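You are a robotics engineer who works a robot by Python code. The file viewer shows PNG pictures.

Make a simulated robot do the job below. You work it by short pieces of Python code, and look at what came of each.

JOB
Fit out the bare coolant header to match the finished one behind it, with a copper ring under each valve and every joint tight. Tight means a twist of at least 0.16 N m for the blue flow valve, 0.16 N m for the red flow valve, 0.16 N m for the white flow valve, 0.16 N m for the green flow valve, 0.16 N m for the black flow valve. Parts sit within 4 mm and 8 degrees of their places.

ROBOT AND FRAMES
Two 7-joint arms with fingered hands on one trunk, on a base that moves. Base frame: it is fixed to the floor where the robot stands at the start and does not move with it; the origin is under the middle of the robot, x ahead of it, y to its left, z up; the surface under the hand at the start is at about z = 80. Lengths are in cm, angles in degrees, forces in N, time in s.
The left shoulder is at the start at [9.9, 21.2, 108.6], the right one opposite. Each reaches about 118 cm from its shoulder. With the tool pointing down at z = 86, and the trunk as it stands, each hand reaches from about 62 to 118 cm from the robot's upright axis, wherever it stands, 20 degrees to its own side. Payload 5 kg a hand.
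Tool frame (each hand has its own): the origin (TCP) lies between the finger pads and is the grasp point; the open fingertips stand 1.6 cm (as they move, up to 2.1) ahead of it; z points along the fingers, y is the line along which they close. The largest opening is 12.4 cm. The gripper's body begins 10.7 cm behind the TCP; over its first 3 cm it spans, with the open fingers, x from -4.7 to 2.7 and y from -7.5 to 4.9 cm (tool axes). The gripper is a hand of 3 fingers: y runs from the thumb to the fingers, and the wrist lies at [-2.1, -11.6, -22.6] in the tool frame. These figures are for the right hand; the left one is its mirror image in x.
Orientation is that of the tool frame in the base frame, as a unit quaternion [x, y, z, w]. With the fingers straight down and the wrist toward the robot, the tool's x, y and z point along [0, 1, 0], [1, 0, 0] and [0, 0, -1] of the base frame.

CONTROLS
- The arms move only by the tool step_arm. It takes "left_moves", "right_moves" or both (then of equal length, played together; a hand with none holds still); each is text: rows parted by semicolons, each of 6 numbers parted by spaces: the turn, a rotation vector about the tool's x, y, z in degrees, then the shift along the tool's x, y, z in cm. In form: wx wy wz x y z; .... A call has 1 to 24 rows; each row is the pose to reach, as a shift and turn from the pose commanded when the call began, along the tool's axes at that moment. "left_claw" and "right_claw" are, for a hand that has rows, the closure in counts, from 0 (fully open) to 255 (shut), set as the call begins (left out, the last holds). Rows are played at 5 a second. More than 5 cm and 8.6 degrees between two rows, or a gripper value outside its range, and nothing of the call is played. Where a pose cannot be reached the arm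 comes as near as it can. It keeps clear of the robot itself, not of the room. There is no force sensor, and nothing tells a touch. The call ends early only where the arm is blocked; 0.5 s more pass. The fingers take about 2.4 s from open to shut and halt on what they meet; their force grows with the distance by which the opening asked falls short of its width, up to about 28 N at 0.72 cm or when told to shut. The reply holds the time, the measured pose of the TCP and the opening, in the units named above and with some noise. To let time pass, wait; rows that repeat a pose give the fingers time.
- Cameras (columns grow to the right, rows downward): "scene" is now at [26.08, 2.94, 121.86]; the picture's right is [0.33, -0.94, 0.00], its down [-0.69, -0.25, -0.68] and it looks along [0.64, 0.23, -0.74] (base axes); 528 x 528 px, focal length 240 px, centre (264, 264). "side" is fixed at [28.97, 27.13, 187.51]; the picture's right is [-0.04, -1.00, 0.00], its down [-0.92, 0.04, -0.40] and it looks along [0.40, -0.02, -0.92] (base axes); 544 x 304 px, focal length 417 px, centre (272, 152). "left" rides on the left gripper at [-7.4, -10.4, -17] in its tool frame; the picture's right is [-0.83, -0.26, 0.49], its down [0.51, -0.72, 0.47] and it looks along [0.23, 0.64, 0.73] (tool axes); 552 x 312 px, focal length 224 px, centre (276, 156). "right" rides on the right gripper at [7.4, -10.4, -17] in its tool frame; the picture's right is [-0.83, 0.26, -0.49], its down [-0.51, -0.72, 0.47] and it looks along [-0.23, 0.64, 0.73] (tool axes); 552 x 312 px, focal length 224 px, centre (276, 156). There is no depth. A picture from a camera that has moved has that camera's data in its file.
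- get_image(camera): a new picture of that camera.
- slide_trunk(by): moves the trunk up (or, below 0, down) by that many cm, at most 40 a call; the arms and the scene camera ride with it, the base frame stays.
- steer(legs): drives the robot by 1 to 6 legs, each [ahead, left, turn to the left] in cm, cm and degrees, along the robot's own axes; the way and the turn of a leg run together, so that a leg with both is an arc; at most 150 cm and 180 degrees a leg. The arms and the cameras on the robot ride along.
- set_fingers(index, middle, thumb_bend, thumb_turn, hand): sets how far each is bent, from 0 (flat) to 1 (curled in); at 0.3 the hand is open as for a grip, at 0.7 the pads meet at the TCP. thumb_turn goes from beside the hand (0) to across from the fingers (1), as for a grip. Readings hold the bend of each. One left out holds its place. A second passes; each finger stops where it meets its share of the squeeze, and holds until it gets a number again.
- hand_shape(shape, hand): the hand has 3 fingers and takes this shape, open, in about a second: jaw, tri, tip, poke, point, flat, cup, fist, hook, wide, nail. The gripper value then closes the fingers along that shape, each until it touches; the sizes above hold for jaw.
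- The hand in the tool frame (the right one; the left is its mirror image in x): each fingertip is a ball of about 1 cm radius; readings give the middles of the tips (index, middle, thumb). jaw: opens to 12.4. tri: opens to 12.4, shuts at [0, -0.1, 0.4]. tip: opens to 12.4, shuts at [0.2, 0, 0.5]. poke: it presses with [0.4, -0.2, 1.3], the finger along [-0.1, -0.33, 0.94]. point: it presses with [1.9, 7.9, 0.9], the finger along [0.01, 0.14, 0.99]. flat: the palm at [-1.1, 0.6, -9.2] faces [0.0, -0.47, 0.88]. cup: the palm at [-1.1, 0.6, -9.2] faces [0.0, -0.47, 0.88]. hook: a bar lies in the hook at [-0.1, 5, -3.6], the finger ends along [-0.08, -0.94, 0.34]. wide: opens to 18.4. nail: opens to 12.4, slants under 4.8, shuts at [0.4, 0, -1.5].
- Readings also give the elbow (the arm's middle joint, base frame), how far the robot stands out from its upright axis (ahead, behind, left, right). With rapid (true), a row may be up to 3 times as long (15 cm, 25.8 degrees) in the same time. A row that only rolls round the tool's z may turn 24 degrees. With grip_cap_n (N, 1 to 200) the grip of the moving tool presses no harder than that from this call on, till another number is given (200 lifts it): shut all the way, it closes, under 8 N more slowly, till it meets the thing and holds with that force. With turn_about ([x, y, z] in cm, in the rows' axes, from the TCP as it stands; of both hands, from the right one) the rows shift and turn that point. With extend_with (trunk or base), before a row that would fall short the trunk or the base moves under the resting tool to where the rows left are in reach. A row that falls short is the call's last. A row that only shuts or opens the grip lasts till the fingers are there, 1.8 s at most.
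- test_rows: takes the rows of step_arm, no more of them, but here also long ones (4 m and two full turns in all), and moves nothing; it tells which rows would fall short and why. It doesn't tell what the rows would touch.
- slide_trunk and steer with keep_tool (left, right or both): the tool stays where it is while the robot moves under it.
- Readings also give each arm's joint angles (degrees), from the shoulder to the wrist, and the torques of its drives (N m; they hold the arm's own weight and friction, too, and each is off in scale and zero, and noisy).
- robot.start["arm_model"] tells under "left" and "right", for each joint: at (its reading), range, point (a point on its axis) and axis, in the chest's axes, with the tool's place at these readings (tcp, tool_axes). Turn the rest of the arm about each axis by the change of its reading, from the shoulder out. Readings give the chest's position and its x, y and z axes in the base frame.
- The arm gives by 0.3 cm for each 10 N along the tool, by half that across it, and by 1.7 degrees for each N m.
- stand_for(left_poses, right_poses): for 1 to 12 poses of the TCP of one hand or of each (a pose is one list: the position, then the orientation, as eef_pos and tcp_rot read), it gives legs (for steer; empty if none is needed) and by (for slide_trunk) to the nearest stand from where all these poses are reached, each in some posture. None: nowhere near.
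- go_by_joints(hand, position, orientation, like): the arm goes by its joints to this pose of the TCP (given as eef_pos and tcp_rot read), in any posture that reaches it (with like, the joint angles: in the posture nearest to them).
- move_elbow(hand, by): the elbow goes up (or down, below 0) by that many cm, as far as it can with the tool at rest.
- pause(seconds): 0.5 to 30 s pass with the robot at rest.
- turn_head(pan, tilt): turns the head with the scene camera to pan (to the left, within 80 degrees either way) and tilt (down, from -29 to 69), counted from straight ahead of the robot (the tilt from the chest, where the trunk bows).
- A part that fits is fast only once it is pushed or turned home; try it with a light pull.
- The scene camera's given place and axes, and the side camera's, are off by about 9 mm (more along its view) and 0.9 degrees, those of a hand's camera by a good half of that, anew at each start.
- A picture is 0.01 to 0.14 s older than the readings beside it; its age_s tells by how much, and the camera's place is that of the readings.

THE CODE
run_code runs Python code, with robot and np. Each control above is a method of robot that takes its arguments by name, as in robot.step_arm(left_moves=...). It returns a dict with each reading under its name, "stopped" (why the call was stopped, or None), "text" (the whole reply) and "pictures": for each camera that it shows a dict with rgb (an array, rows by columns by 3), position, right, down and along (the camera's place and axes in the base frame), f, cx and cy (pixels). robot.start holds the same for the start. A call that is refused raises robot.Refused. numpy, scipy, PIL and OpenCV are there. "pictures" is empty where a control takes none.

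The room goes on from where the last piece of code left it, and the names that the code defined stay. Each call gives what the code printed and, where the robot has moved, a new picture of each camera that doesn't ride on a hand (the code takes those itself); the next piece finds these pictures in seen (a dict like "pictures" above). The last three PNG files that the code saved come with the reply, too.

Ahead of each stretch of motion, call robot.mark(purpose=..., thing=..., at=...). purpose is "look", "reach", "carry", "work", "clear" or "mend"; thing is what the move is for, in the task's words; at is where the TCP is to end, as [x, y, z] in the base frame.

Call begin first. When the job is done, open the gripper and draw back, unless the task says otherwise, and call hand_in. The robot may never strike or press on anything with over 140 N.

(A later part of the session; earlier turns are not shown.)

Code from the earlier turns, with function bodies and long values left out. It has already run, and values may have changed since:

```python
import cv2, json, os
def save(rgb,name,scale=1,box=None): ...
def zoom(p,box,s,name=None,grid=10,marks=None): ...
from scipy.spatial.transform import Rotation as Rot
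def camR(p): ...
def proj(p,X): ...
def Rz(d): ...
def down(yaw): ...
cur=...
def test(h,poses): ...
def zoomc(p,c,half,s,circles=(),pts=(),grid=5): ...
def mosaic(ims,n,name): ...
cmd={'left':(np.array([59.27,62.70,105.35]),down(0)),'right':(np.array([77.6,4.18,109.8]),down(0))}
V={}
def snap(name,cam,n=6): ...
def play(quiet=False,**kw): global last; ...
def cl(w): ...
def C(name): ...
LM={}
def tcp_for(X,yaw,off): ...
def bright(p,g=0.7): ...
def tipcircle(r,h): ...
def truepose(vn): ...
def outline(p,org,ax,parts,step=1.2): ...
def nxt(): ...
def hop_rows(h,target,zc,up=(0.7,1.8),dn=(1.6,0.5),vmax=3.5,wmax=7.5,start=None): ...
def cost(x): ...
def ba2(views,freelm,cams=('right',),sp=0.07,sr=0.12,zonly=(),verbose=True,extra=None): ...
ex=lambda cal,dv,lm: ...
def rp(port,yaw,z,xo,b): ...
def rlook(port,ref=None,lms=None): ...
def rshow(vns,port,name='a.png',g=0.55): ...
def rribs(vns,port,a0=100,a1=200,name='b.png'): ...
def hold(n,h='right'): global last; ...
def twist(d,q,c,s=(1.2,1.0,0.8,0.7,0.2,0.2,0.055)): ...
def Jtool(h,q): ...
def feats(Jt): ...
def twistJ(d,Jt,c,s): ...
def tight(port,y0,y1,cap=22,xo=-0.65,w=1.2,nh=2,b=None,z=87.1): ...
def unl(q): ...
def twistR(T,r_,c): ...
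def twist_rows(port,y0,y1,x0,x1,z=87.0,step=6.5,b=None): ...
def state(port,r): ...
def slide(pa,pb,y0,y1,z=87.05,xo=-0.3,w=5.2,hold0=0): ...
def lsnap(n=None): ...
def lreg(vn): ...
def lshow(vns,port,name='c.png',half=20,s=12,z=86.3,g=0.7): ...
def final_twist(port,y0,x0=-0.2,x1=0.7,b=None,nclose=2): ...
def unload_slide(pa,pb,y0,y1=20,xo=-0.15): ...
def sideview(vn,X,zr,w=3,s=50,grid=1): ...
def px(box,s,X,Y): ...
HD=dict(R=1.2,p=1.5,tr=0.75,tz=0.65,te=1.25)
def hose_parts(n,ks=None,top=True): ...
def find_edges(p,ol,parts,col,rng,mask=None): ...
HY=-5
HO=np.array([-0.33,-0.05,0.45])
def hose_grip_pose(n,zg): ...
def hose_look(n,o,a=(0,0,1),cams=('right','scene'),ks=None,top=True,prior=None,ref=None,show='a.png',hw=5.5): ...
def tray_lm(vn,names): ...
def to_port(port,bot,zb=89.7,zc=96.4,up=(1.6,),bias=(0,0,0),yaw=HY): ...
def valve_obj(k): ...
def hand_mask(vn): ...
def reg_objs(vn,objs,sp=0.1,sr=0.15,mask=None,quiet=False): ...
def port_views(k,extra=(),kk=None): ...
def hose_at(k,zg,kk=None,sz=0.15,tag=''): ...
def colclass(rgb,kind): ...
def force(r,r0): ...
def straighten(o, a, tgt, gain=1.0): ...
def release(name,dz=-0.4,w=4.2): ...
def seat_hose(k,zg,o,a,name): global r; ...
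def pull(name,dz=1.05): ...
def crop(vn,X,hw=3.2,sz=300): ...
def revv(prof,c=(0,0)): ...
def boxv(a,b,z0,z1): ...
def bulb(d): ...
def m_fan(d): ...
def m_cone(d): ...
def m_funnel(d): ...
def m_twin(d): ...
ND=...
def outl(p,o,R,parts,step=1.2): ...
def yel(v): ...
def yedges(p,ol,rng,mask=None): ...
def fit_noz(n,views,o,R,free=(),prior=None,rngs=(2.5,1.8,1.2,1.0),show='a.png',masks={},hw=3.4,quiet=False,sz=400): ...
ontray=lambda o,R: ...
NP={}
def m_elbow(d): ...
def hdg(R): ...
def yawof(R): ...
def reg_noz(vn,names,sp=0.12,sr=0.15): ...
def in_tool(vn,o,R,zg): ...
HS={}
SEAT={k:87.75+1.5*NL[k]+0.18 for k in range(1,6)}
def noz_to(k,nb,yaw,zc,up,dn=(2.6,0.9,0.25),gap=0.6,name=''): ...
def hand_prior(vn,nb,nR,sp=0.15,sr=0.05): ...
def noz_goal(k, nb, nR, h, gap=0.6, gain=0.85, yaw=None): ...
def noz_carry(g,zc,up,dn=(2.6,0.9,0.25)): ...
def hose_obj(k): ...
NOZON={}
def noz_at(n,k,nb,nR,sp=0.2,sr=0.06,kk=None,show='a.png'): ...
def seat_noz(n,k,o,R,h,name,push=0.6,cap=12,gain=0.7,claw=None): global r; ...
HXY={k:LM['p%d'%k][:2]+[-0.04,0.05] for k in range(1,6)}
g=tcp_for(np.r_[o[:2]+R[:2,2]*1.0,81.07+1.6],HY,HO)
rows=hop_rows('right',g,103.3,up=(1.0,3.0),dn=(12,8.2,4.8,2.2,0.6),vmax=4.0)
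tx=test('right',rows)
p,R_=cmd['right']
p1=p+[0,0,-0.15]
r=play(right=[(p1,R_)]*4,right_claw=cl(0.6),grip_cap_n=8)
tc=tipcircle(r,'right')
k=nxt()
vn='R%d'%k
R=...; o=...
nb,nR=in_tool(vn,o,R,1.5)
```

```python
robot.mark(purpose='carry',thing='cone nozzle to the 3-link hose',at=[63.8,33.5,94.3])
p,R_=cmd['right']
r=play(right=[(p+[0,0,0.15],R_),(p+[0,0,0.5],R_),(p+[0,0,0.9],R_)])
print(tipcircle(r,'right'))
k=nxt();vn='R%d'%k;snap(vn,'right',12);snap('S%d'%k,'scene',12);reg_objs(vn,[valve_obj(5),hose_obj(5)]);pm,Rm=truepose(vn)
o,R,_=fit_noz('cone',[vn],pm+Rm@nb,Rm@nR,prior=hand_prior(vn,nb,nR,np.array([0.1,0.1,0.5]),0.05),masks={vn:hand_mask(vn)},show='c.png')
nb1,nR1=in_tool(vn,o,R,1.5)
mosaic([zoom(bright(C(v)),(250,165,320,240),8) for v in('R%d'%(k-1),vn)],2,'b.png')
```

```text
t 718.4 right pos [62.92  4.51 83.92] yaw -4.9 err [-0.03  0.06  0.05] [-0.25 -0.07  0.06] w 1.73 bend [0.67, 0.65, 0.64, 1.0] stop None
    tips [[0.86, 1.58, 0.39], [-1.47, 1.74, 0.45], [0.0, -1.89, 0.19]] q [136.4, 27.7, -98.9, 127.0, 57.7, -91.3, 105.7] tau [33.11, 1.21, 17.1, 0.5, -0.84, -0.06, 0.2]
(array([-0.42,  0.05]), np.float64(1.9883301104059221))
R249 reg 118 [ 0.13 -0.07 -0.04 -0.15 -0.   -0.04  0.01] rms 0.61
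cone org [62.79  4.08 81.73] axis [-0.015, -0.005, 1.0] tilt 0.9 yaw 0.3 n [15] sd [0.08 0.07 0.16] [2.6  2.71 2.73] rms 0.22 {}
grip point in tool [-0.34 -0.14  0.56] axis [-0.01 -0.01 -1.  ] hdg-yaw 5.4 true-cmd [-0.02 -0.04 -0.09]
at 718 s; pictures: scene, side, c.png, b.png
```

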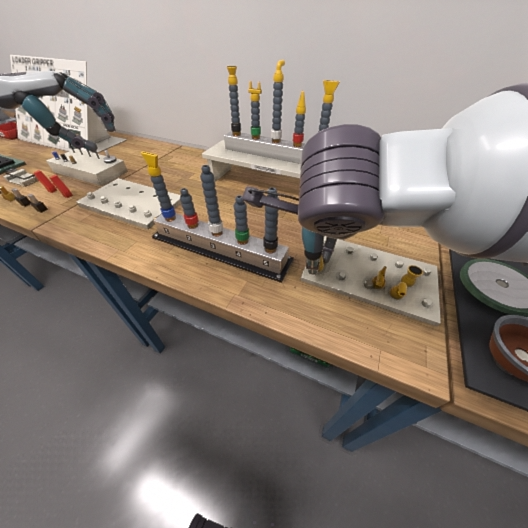

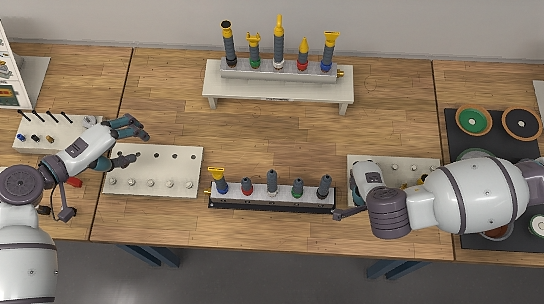

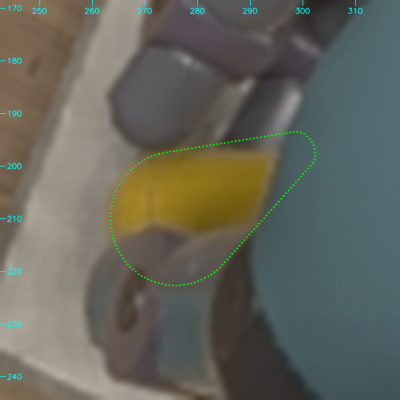

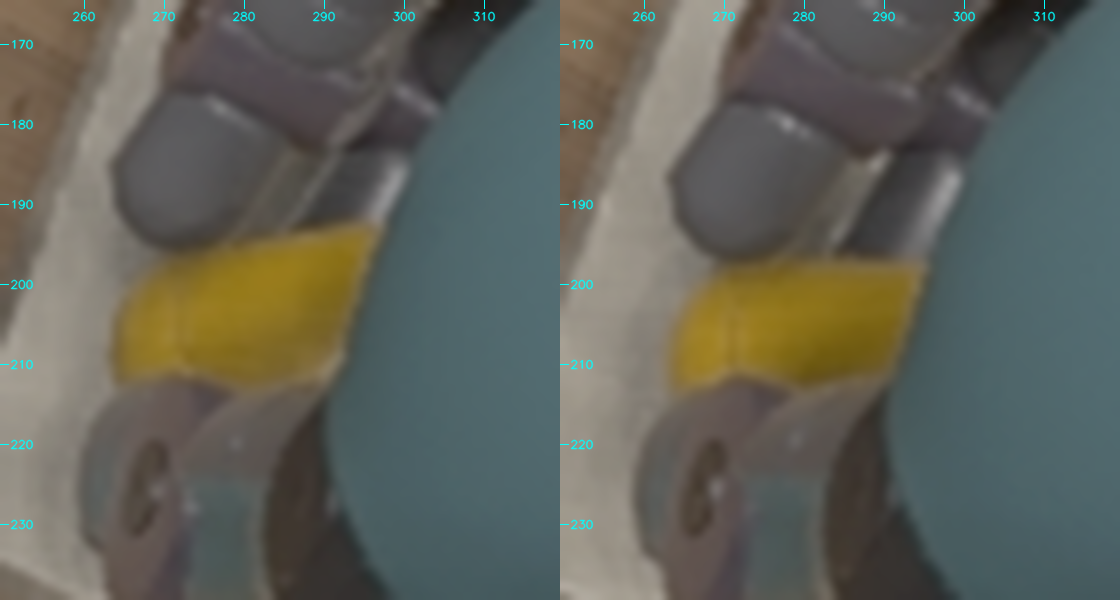

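```python
for v in ['S%d'%k]: reg_objs(v,[valve_obj(j) for j in range(1,6)]+[hose_obj(j) for j in range(1,5)])
R0_=Rm@Rot.from_rotvec([-0.17,0,0]).as_matrix()@nR
print(Rm.T@R0_[:,2])
tc=tipcircle(r,'right')[0]
def pr(o,R):
    c=Rm.T@(o+R[:,2]*0.9-pm);return np.r_[(c[:2]-[-0.35,0.0])/0.15,(c[2]-1.0)/0.3,R[:2,2]/0.3]
o,R,_=fit_noz('cone',[vn,'S%d'%k],pm+Rm@(nb+[0,0.15,0.05]),R0_,prior=pr,masks={vn:hand_mask(vn)},show='c.png',rngs=(3,2.5,1.8,1.2),sz=600)
nb1,nR1=in_tool(vn,o,R,1.5)
snap('L%d'%k,'left',14);snap('D%d'%k,'side',14)
mosaic([crop(v,o+[0,0,2],4,500) for v in('S%d'%k,'L%d'%k,'D%d'%k)],3,'b.png')
```

```text
S249 reg 365 [ 0.06  0.06  0.03 -0.07  0.07  0.05 -0.  ] rms 0.49
[-0.   -0.17 -0.99]
cone org [62.87  4.12 81.73] axis [-0.099, -0.062, 0.993] tilt 6.7 yaw -5.9 n [19, 10] sd [0.08 0.08 0.11] [3.55 2.16 9.1 ] rms 0.21 {}
grip point in tool [-0.39 -0.18  0.57] axis [-0.08 -0.09 -0.99] hdg-yaw -0.8 true-cmd [-0.02 -0.04 -0.09]
at 718 s; pictures: c.png, b.png
```

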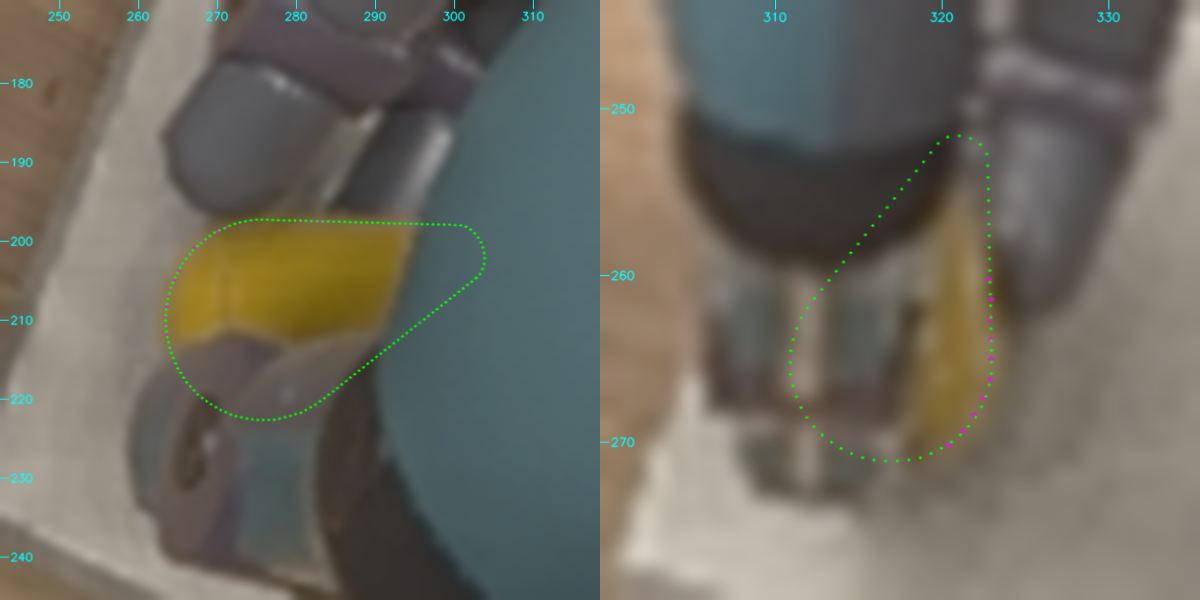

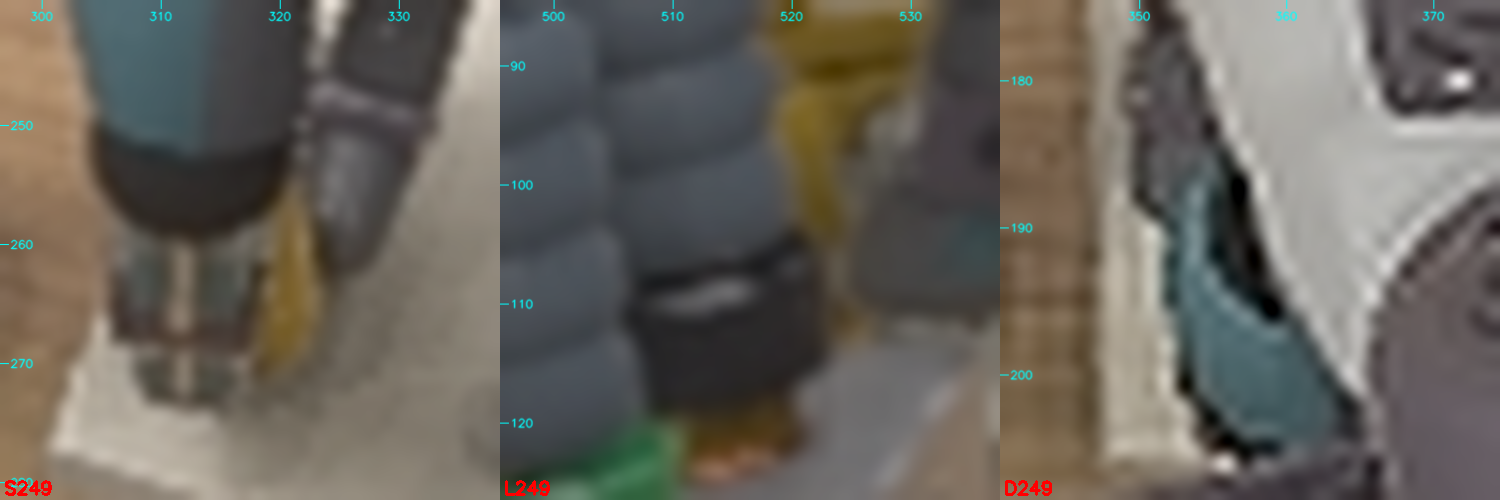

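```python
r=robot.pause(seconds=1.5);print(r['right_fingertips'],tipcircle(r,'right'))
k2=nxt();v2='R%d'%k2;snap(v2,'right',14)
A_=C(vn)['rgb'].astype(float);B_=C(v2)['rgb'].astype(float)
mosaic([zoom(bright(C(v)),(250,165,320,240),7) for v in(vn,v2)]+[zoom({'rgb':np.clip(128+(B_-A_)*4,0,255).astype(np.uint8)},(250,165,320,240),7)],3,'b.png')
```

```text
[[0.86, 1.58, 0.39], [-1.47, 1.74, 0.45], [0.0, -1.89, 0.19]] (array([-0.42,  0.05]), np.float64(1.9883301104059221))
at 720 s; pictures: scene, side, b.png
```

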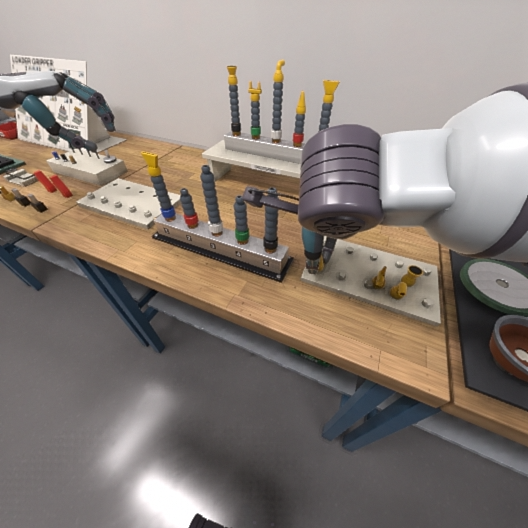

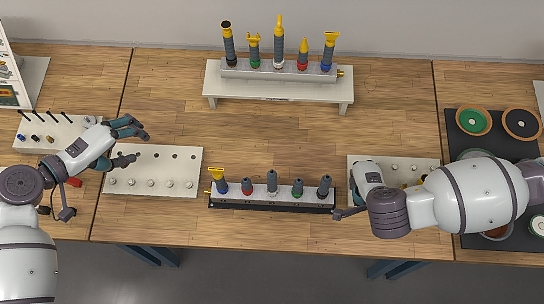

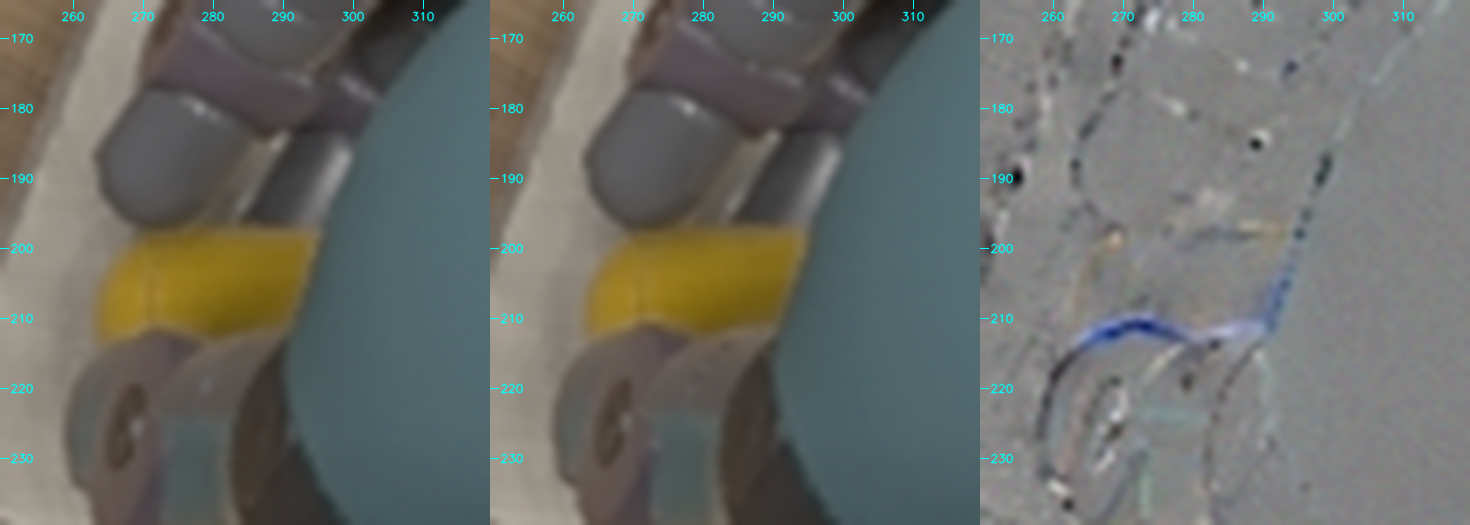

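```python
nb,nR=nb1,nR1
g=noz_goal(2,nb,nR,None,gain=0.7,yaw=HY,gap=0.7);print(g[0],g[1])
r=noz_carry(g,103.4,(0.6,2.6,6,9.6,13.2),dn=(5.8,3.0,1.1,0.3));r0=r
o,R,nb,nR=noz_at('cone',2,nb,nR,sp=0.25,sr=0.12)
```

```text
[63.93 33.52 96.24] [[ 0.09  0.99 -0.07]
 [ 0.99 -0.09 -0.05]
 [-0.05 -0.06 -1.  ]]
t 724.2 right pos [63.91 33.58 96.11] yaw -5.1 err [-0.02  0.06 -0.13] [ 0.23 -0.12 -0.03] w 1.38 bend [0.67, 0.65, 0.65, 1.0] stop None
    tips [[0.88, 1.51, 0.49], [-1.59, 1.76, 0.48], [-0.01, -1.77, 0.36]] q [146.6, -8.2, -91.4, 88.5, 76.6, -95.4, 99.4] tau [36.26, 9.83, 16.04, -2.35, -0.86, -0.17, 0.11]
R251 reg 354 [ 0.12 -0.03  0.14 -0.06 -0.15 -0.21  0.23] rms 0.53
S251 reg 462 [-0.06  0.01  0.07 -0.05  0.02  0.04 -0.02] rms 0.49
L251 reg 439 [-0.   -0.03  0.07  0.15 -0.06 -0.1  -0.02] rms 0.59
cone org [63.79 32.95 94.  ] axis [-0.061, 0.055, 0.997] tilt 4.7 yaw -6.3 n [24, 25, 49] sd [0.03 0.03 0.02] [1.04 0.58 4.98] rms 0.48 {}
bottom-hose [ 0.07 -0.2 ] to go 1.57 in tool [-0.41  0.03  2.36] true-cmd [ 0.02 -0.05  0.1 ]
at 724 s; pictures: scene, side, a.png
```

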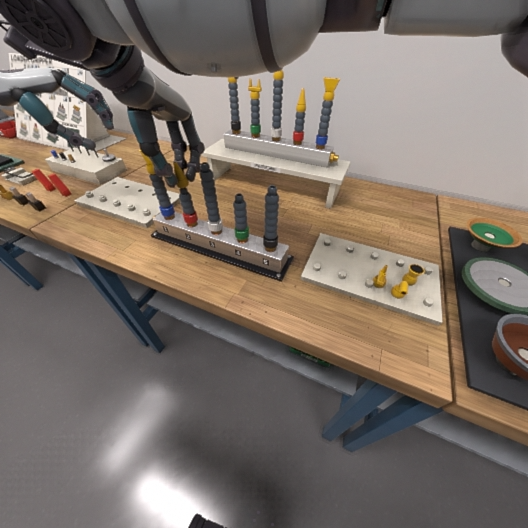

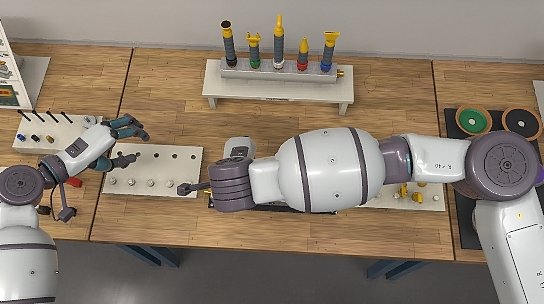

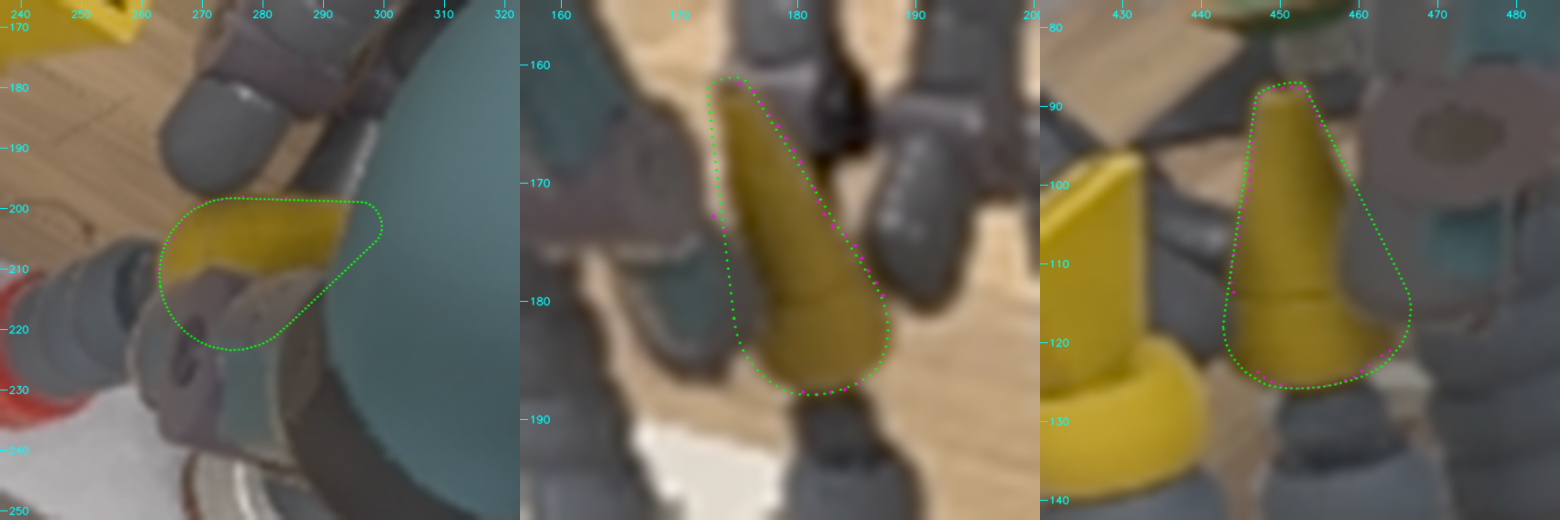

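```python
seat_noz('cone',2,o,R,None,'cone nozzle on the 3-link hose',gain=1.0,cap=10,push=0.7,claw=cl(0.5))
o,R,nb2,nR2=noz_at('cone',2,nb,nR,sp=0.4,sr=0.15)
```

```text
[0.07 0.08 0.02] -4.822203842795448
t 725.3 right pos [63.99 33.67 95.28] yaw -4.9 err [-0.01  0.07  0.1 ] [-0.18  0.18 -0.05] w 1.38 bend [0.67, 0.65, 0.65, 1.0] stop None
    tips [[0.88, 1.51, 0.49], [-1.59, 1.76, 0.48], [-0.01, -1.77, 0.36]] q [144.2, -6.8, -90.2, 88.3, 77.6, -93.7, 99.1] tau [35.41, 6.54, 15.88, -1.54, -0.72, 0.02, 0.27]
[ 1.1 -0.5  1.4]
t 726.2 right pos [63.9  33.61 94.75] yaw -4.9 err [-0.1   0.01  0.77] [-0.03  0.01 -0.06] w 1.52 bend [0.69, 0.66, 0.65, 1.0] stop None
    tips [[0.95, 1.29, 0.37], [-1.53, 1.56, 0.36], [-0.01, -1.77, 0.36]] q [143.6, -6.9, -90.5, 88.5, 77.0, -93.5, 99.4] tau [29.57, 6.15, 10.31, -0.33, 0.29, 0.04, 0.1]
[ 0.9  1.  12.7]
R252 reg 313 [-0.01 -0.07  0.06 -0.18  0.1  -0.07  0.2 ] rms 0.55
S252 reg 435 [-0.07 -0.01  0.09 -0.02  0.05  0.02  0.  ] rms 0.49
L252 reg 433 [ 0.08 -0.06  0.03  0.14 -0.14 -0.06 -0.02] rms 0.59
cone org [63.67 33.16 92.62] axis [0.016, -0.077, 0.997] tilt 4.5 yaw -8.0 n [24, 32, 44] sd [0.03 0.02 0.02] [1.03 0.85 5.91] rms 0.43 {}
bottom-hose [-0.06  0.01] to go 0.19 in tool [-0.42 -0.01  2.13] true-cmd [-0.01 -0.03  0.74]
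at 726 s; pictures: scene, side, a.png
```

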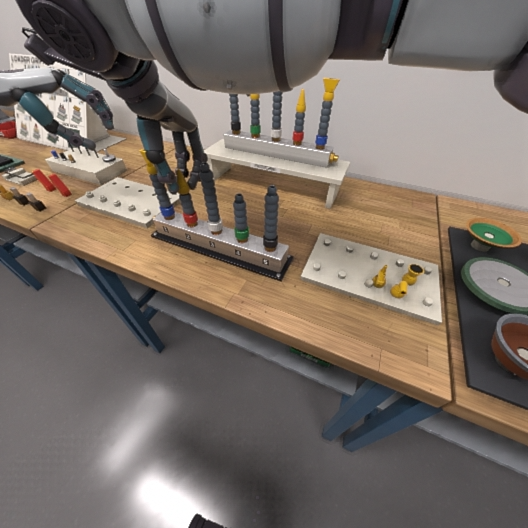

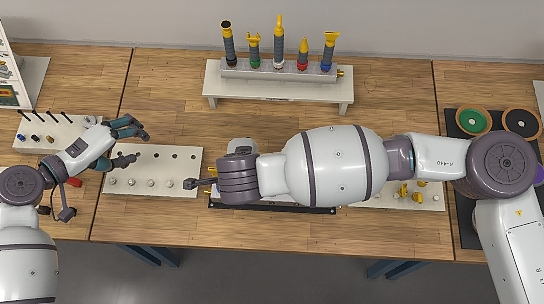

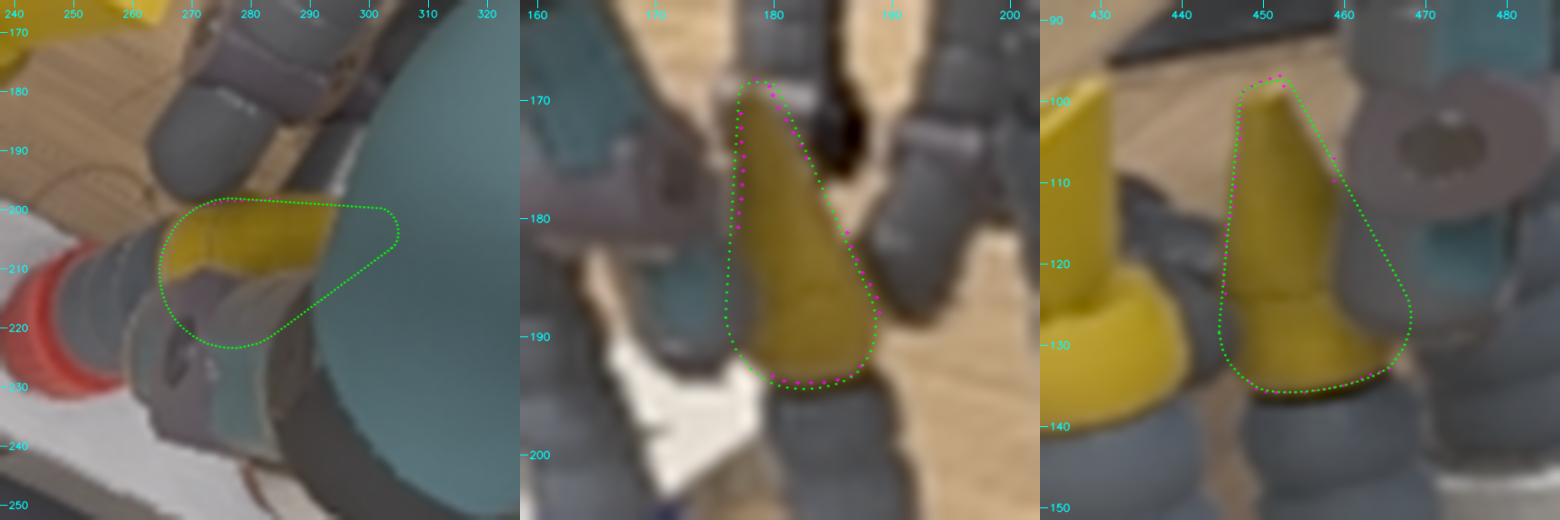

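```python
r=pull('cone nozzle',1.35)
print(r['right_fingertips'])
o,R,nb2,nR2=noz_at('cone',2,nb,nR,sp=0.6,sr=0.15)
```

```text
t 727.0 right pos [63.77 33.61 95.58] yaw -4.9 err [-0.23  0.01  0.25] [-0.18  0.18 -0.05] w 1.3 bend [0.69, 0.65, 0.65, 1.0] stop None
    tips [[0.84, 1.19, 0.51], [-1.6, 1.74, 0.51], [0.16, -1.37, 0.21]] q [144.1, -6.8, -89.7, 88.3, 77.4, -94.1, 99.0] tau [37.1, 8.28, 17.85, -1.26, -0.89, -0.07, 0.2]
[ 0.4 -1.4 -2.6]
[[0.84, 1.19, 0.51], [-1.6, 1.74, 0.51], [0.16, -1.37, 0.21]]
R253 reg 311 [ 0.01  0.07  0.06 -0.18  0.02 -0.19  0.24] rms 0.51
S253 reg 445 [-0.03  0.    0.06 -0.03  0.05  0.05 -0.01] rms 0.50
L253 reg 424 [ 0.06 -0.07  0.13  0.02 -0.12 -0.15 -0.01] rms 0.59
cone org [63.69 33.23 92.69] axis [0.039, -0.134, 0.99] tilt 8.0 yaw -8.4 n [18, 31, 37] sd [0.03 0.03 0.02] [0.99 1.23 6.18] rms 0.41 {}
bottom-hose [-0.03  0.08] to go 0.26 in tool [-0.34  0.13  2.9 ] true-cmd [-0.03 -0.01  0.24]
at 727 s; pictures: scene, side, a.png
```

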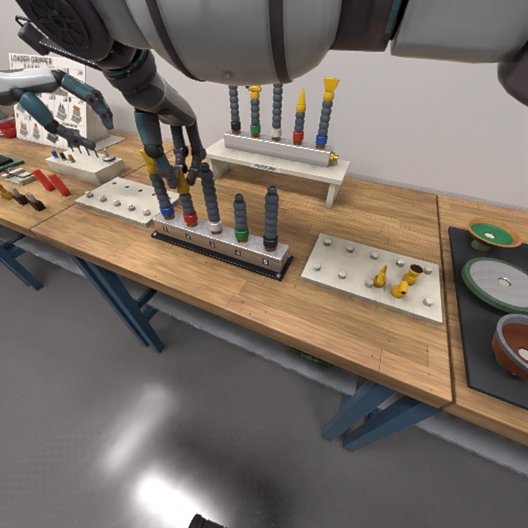

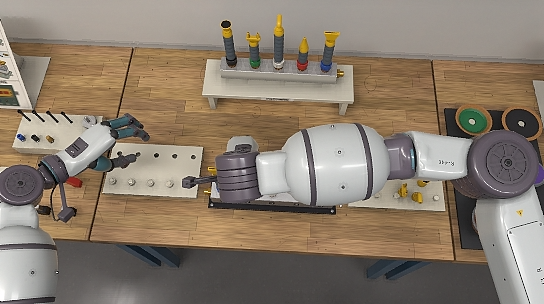

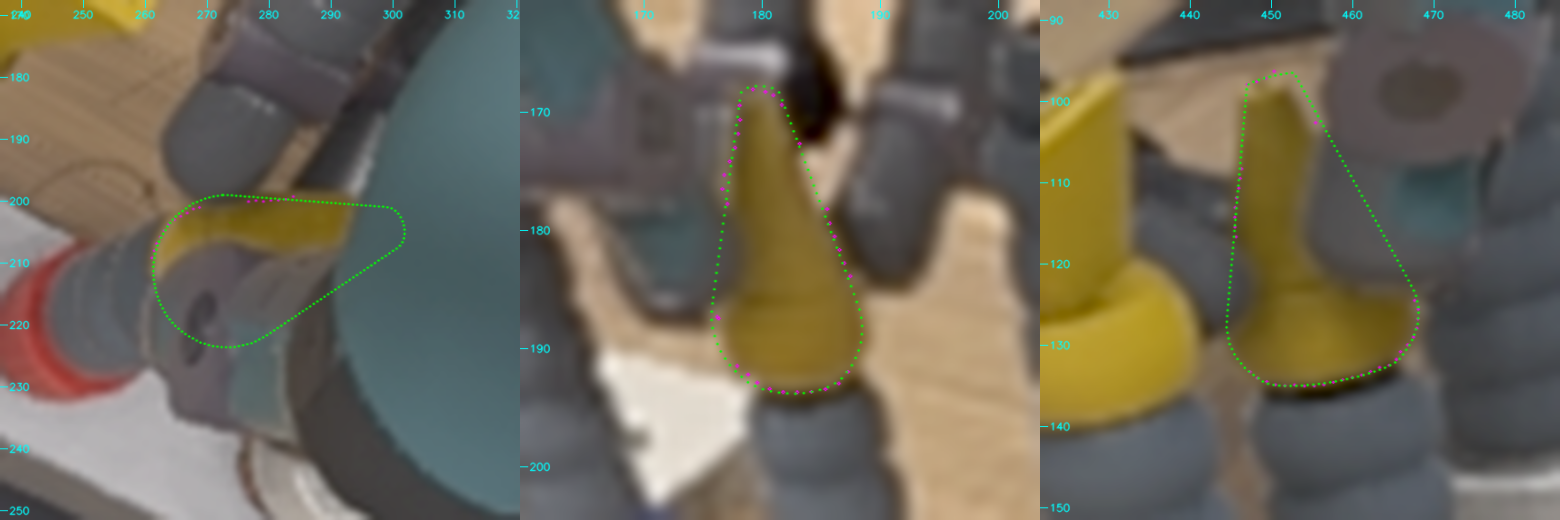

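```python
r=release('cone nozzle',dz=0,w=3.3)
o,R,nb2,nR2=noz_at('cone',2,nb2,nR2,sp=0.6,sr=0.2)
```

```text
t 728.7 right pos [63.78 33.63 95.58] yaw -4.9 err [-0.22  0.03  0.25] [-0.18  0.18 -0.05] w 3.41 bend [0.59, 0.59, 0.59, 1.0] stop None
    tips [[0.83, 2.62, 0.47], [-1.6, 2.72, 0.53], [0.02, -2.75, 0.28]] q [144.1, -6.8, -89.7, 88.3, 77.5, -94.1, 99.0] tau [36.42, 7.93, 17.14, -0.8, -0.63, 0.02, 0.18]
R254 reg 307 [ 0.02  0.06  0.04 -0.16 -0.   -0.19  0.22] rms 0.55
S254 reg 440 [-0.06 -0.    0.05 -0.03  0.02  0.04 -0.02] rms 0.49
L254 reg 441 [ 0.06 -0.07  0.15  0.06 -0.08 -0.16  0.  ] rms 0.60
cone org [63.65 33.24 92.7 ] axis [0.081, -0.103, 0.991] tilt 7.5 yaw -10.1 n [23, 25, 84] sd [0.02 0.03 0.02] [0.96 0.71 1.68] rms 0.54 {}
bottom-hose [-0.07  0.09] to go 0.27 in tool [-0.35  0.08  2.87] true-cmd [-0.01 -0.01  0.22]
at 729 s; pictures: scene, side, a.png
```

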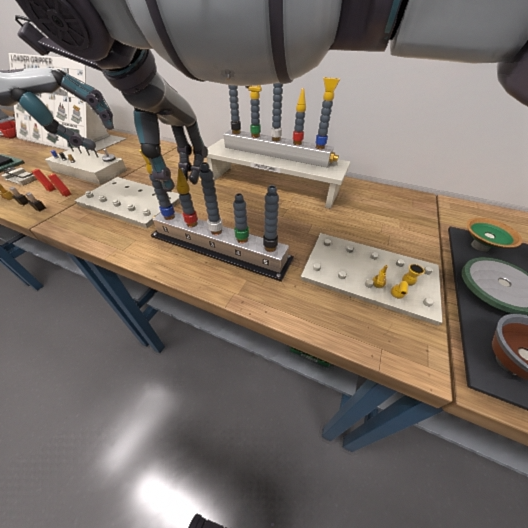

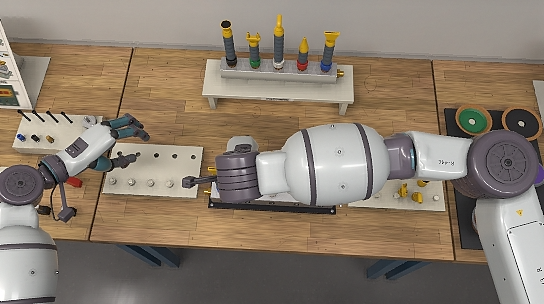

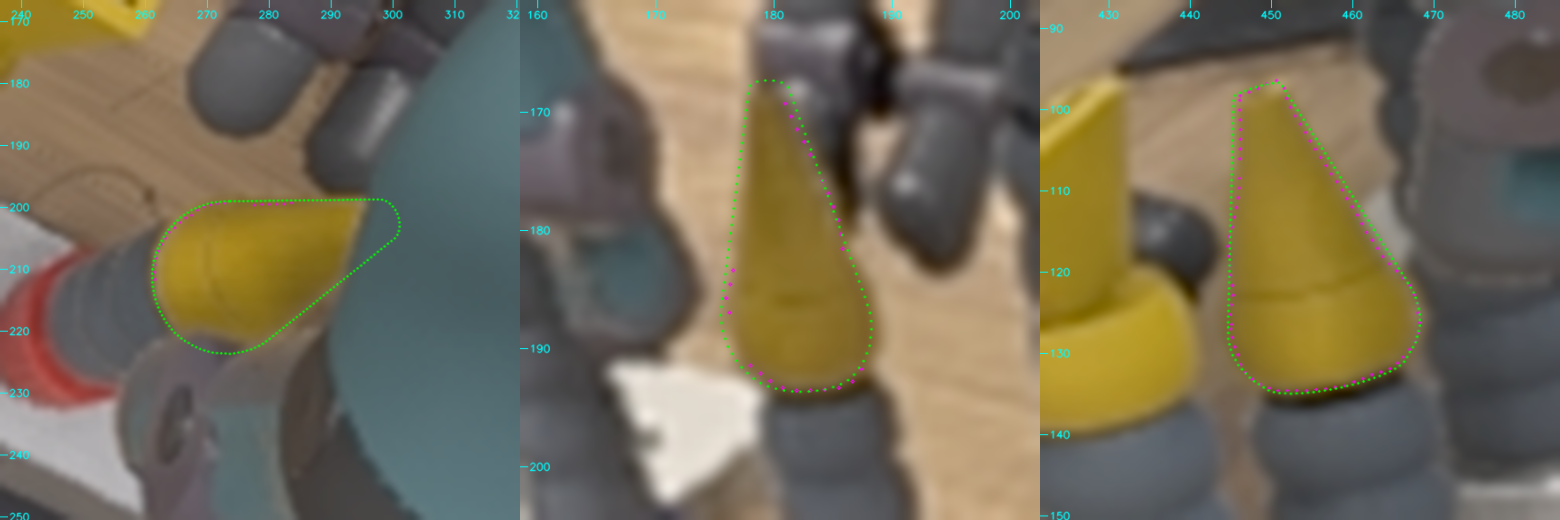

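```python
k=int([v for v in V if v.startswith('L')][-1][1:]);print(k)
ims=[]
for v in('L%d'%k,'S%d'%k,'R%d'%k):
    p=C(v);X=np.r_[LM['p2'][:2],93.5];half=int(5*p['f']/((X-p['position'])@camR(p)[:,2]))+2
    oc=np.r_[HXY[2]+[-0.03,0.02],SEAT[2]+0.03]
    pts=[q[4] for q in outl(p,oc,np.eye(3),m_cone(ND['cone']),1.0)]+[q[4] for q in outline(p,HS[2][0],HS[2][1],hose_parts(3,top=False)(HD),1.0)]
    ims.append(cv2.resize(zoomc(bright(p,0.6),proj(p,X),half,int(700/(2*half))+1,pts=pts,grid=10),(640,640),interpolation=cv2.INTER_AREA))
mosaic(ims,3,'a.png')
save(bright(C('L%d'%k),0.6)['rgb'],'b.png',8,(400,80,520,180))
```

```text
254
at 729 s; pictures: a.png, b.png
```

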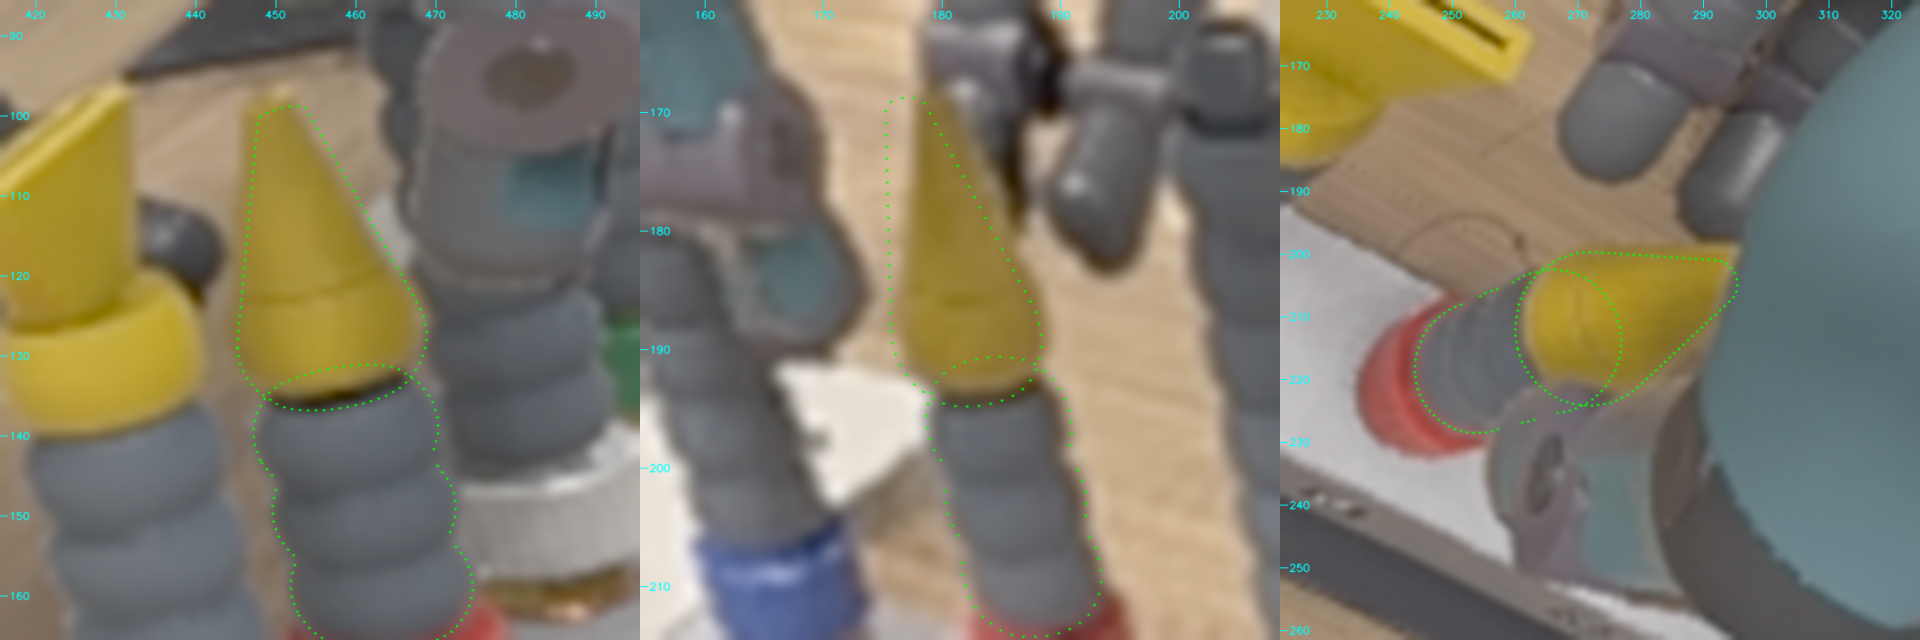

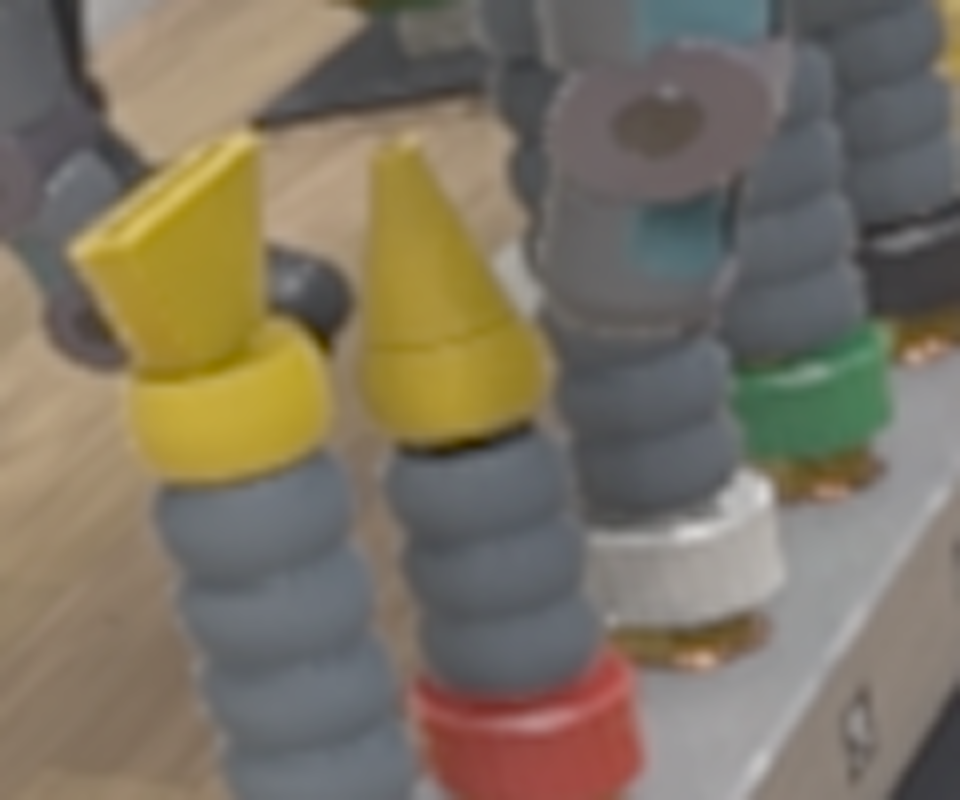

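```python
g=tcp_for(np.r_[HXY[2]+[-0.03,0.08],92.7+1.8],HY,[-0.3,-0.05,0.45]);print(g[0],cmd['right'][0])
robot.mark(purpose='mend',thing='cone nozzle: stand it upright and press it home',at=np.round(g[0]-[0,0,0.3],1).tolist())
r=play(right=[g]*4,right_claw=cl(0.6),grip_cap_n=9);print(force(r,r0),tipcircle(r,'right'))
nb=np.array([-0.3,0,2.25]);nR=down(HY).T@Rz(-8)
o,R,nb2,nR2=noz_at('cone',2,nb,nR,sp=0.5,sr=0.15)
```

```text
[63.77 33.52 94.95] [64.   33.6  95.33]
t 729.9 right pos [63.87 33.5  95.11] yaw -4.9 err [ 0.1  -0.02  0.16] [ 0.16 -0.01  0.06] w 1.46 bend [0.69, 0.65, 0.65, 1.0] stop None
    tips [[0.91, 1.36, 0.47], [-1.42, 1.85, 0.54], [0.18, -1.42, 0.26]] q [146.2, -7.2, -92.6, 92.5, 72.4, -93.4, 104.0] tau [34.49, 6.73, 15.47, -1.41, -0.34, -0.08, 0.14]
[ 0.3 -1.3  2.2] (array([-0.54,  0.25]), np.float64(1.8224600509399278))
R255 reg 351 [ 0.03 -0.07  0.06 -0.07 -0.07 -0.19  0.2 ] rms 0.56
S255 reg 417 [-0.08 -0.01  0.07 -0.02  0.02  0.02 -0.01] rms 0.48
L255 reg 431 [ 0.06 -0.08  0.14  0.03 -0.06 -0.17 -0.03] rms 0.60
cone org [63.64 33.16 92.7 ] axis [0.055, -0.102, 0.993] tilt 6.6 yaw -8.4 n [22, 32, 34] sd [0.04 0.04 0.02] [0.96 1.16 6.29] rms 0.35 {}
bottom-hose [-0.08  0.01] to go 0.27 in tool [-0.44 -0.16  2.62] true-cmd [0.07 0.06 0.38]
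at 730 s; pictures: scene, side, a.png
```

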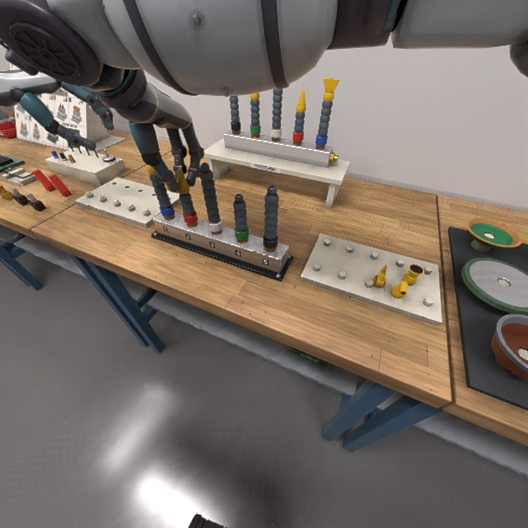

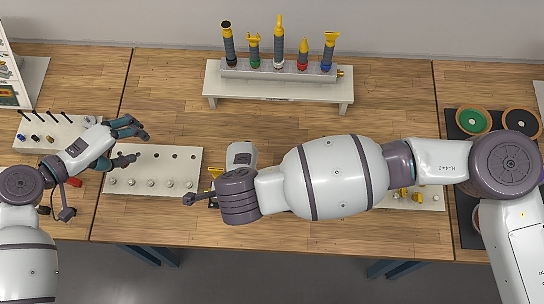

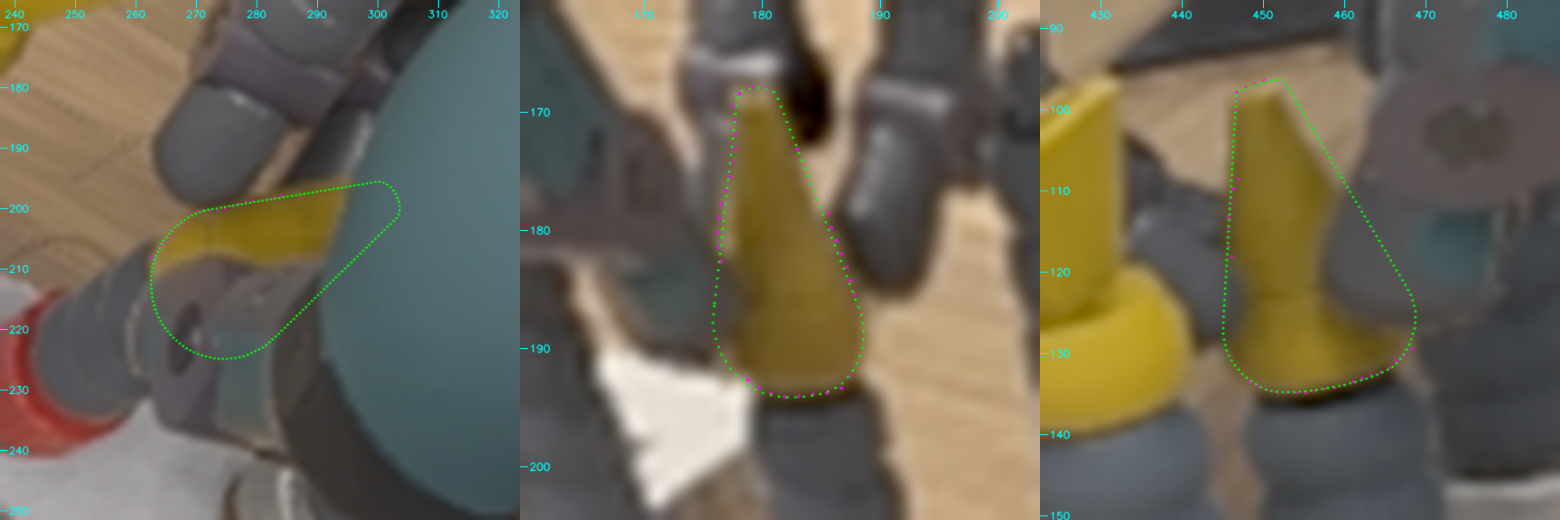

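```python
p,R_=cmd['right']
r=play(right=[(p+[-0.12,0.2,-0.25],R_),(p+[-0.2,0.35,-0.55],R_),(p+[-0.2,0.35,-0.85],R_)],grip_cap_n=11);print(force(r,r0),tipcircle(r,'right'))
o,R,nb2,nR2=noz_at('cone',2,nb2,nR2,sp=0.5,sr=0.15)
```

```text
t 730.8 right pos [63.63 33.99 94.66] yaw -4.9 err [0.06 0.12 0.56] [-0.09 -0.24  0.06] w 1.31 bend [0.7, 0.64, 0.66, 1.0] stop None
    tips [[0.94, 1.11, 0.41], [-1.53, 1.75, 0.47], [0.18, -1.42, 0.26]] q [145.8, -7.7, -92.9, 92.3, 71.9, -93.4, 104.4] tau [28.24, 3.35, 12.99, -0.37, 0.78, 0.62, 0.28]
[ 2.4 -2.6 10.5] (array([-0.61,  0.2 ]), np.float64(1.802223241025154))
R256 reg 352 [ 0.04  0.03  0.14 -0.21  0.05 -0.27  0.15] rms 0.57
S256 reg 401 [-0.06 -0.02  0.07 -0.03  0.04  0.06 -0.  ] rms 0.50
L256 reg 433 [ 0.07  0.01  0.04  0.05 -0.06 -0.07 -0.05] rms 0.58
cone org [63.69 33.12 92.32] axis [-0.025, 0.031, 0.999] tilt 2.3 yaw -12.9 n [18, 34, 31] sd [0.04 0.05 0.02] [1.17 0.88 6.85] rms 0.43 {}
bottom-hose [-0.04 -0.03] to go -0.11 in tool [-0.73 -0.03  2.38] true-cmd [ 0.21 -0.03  0.59]
at 731 s; pictures: scene, side, a.png
```

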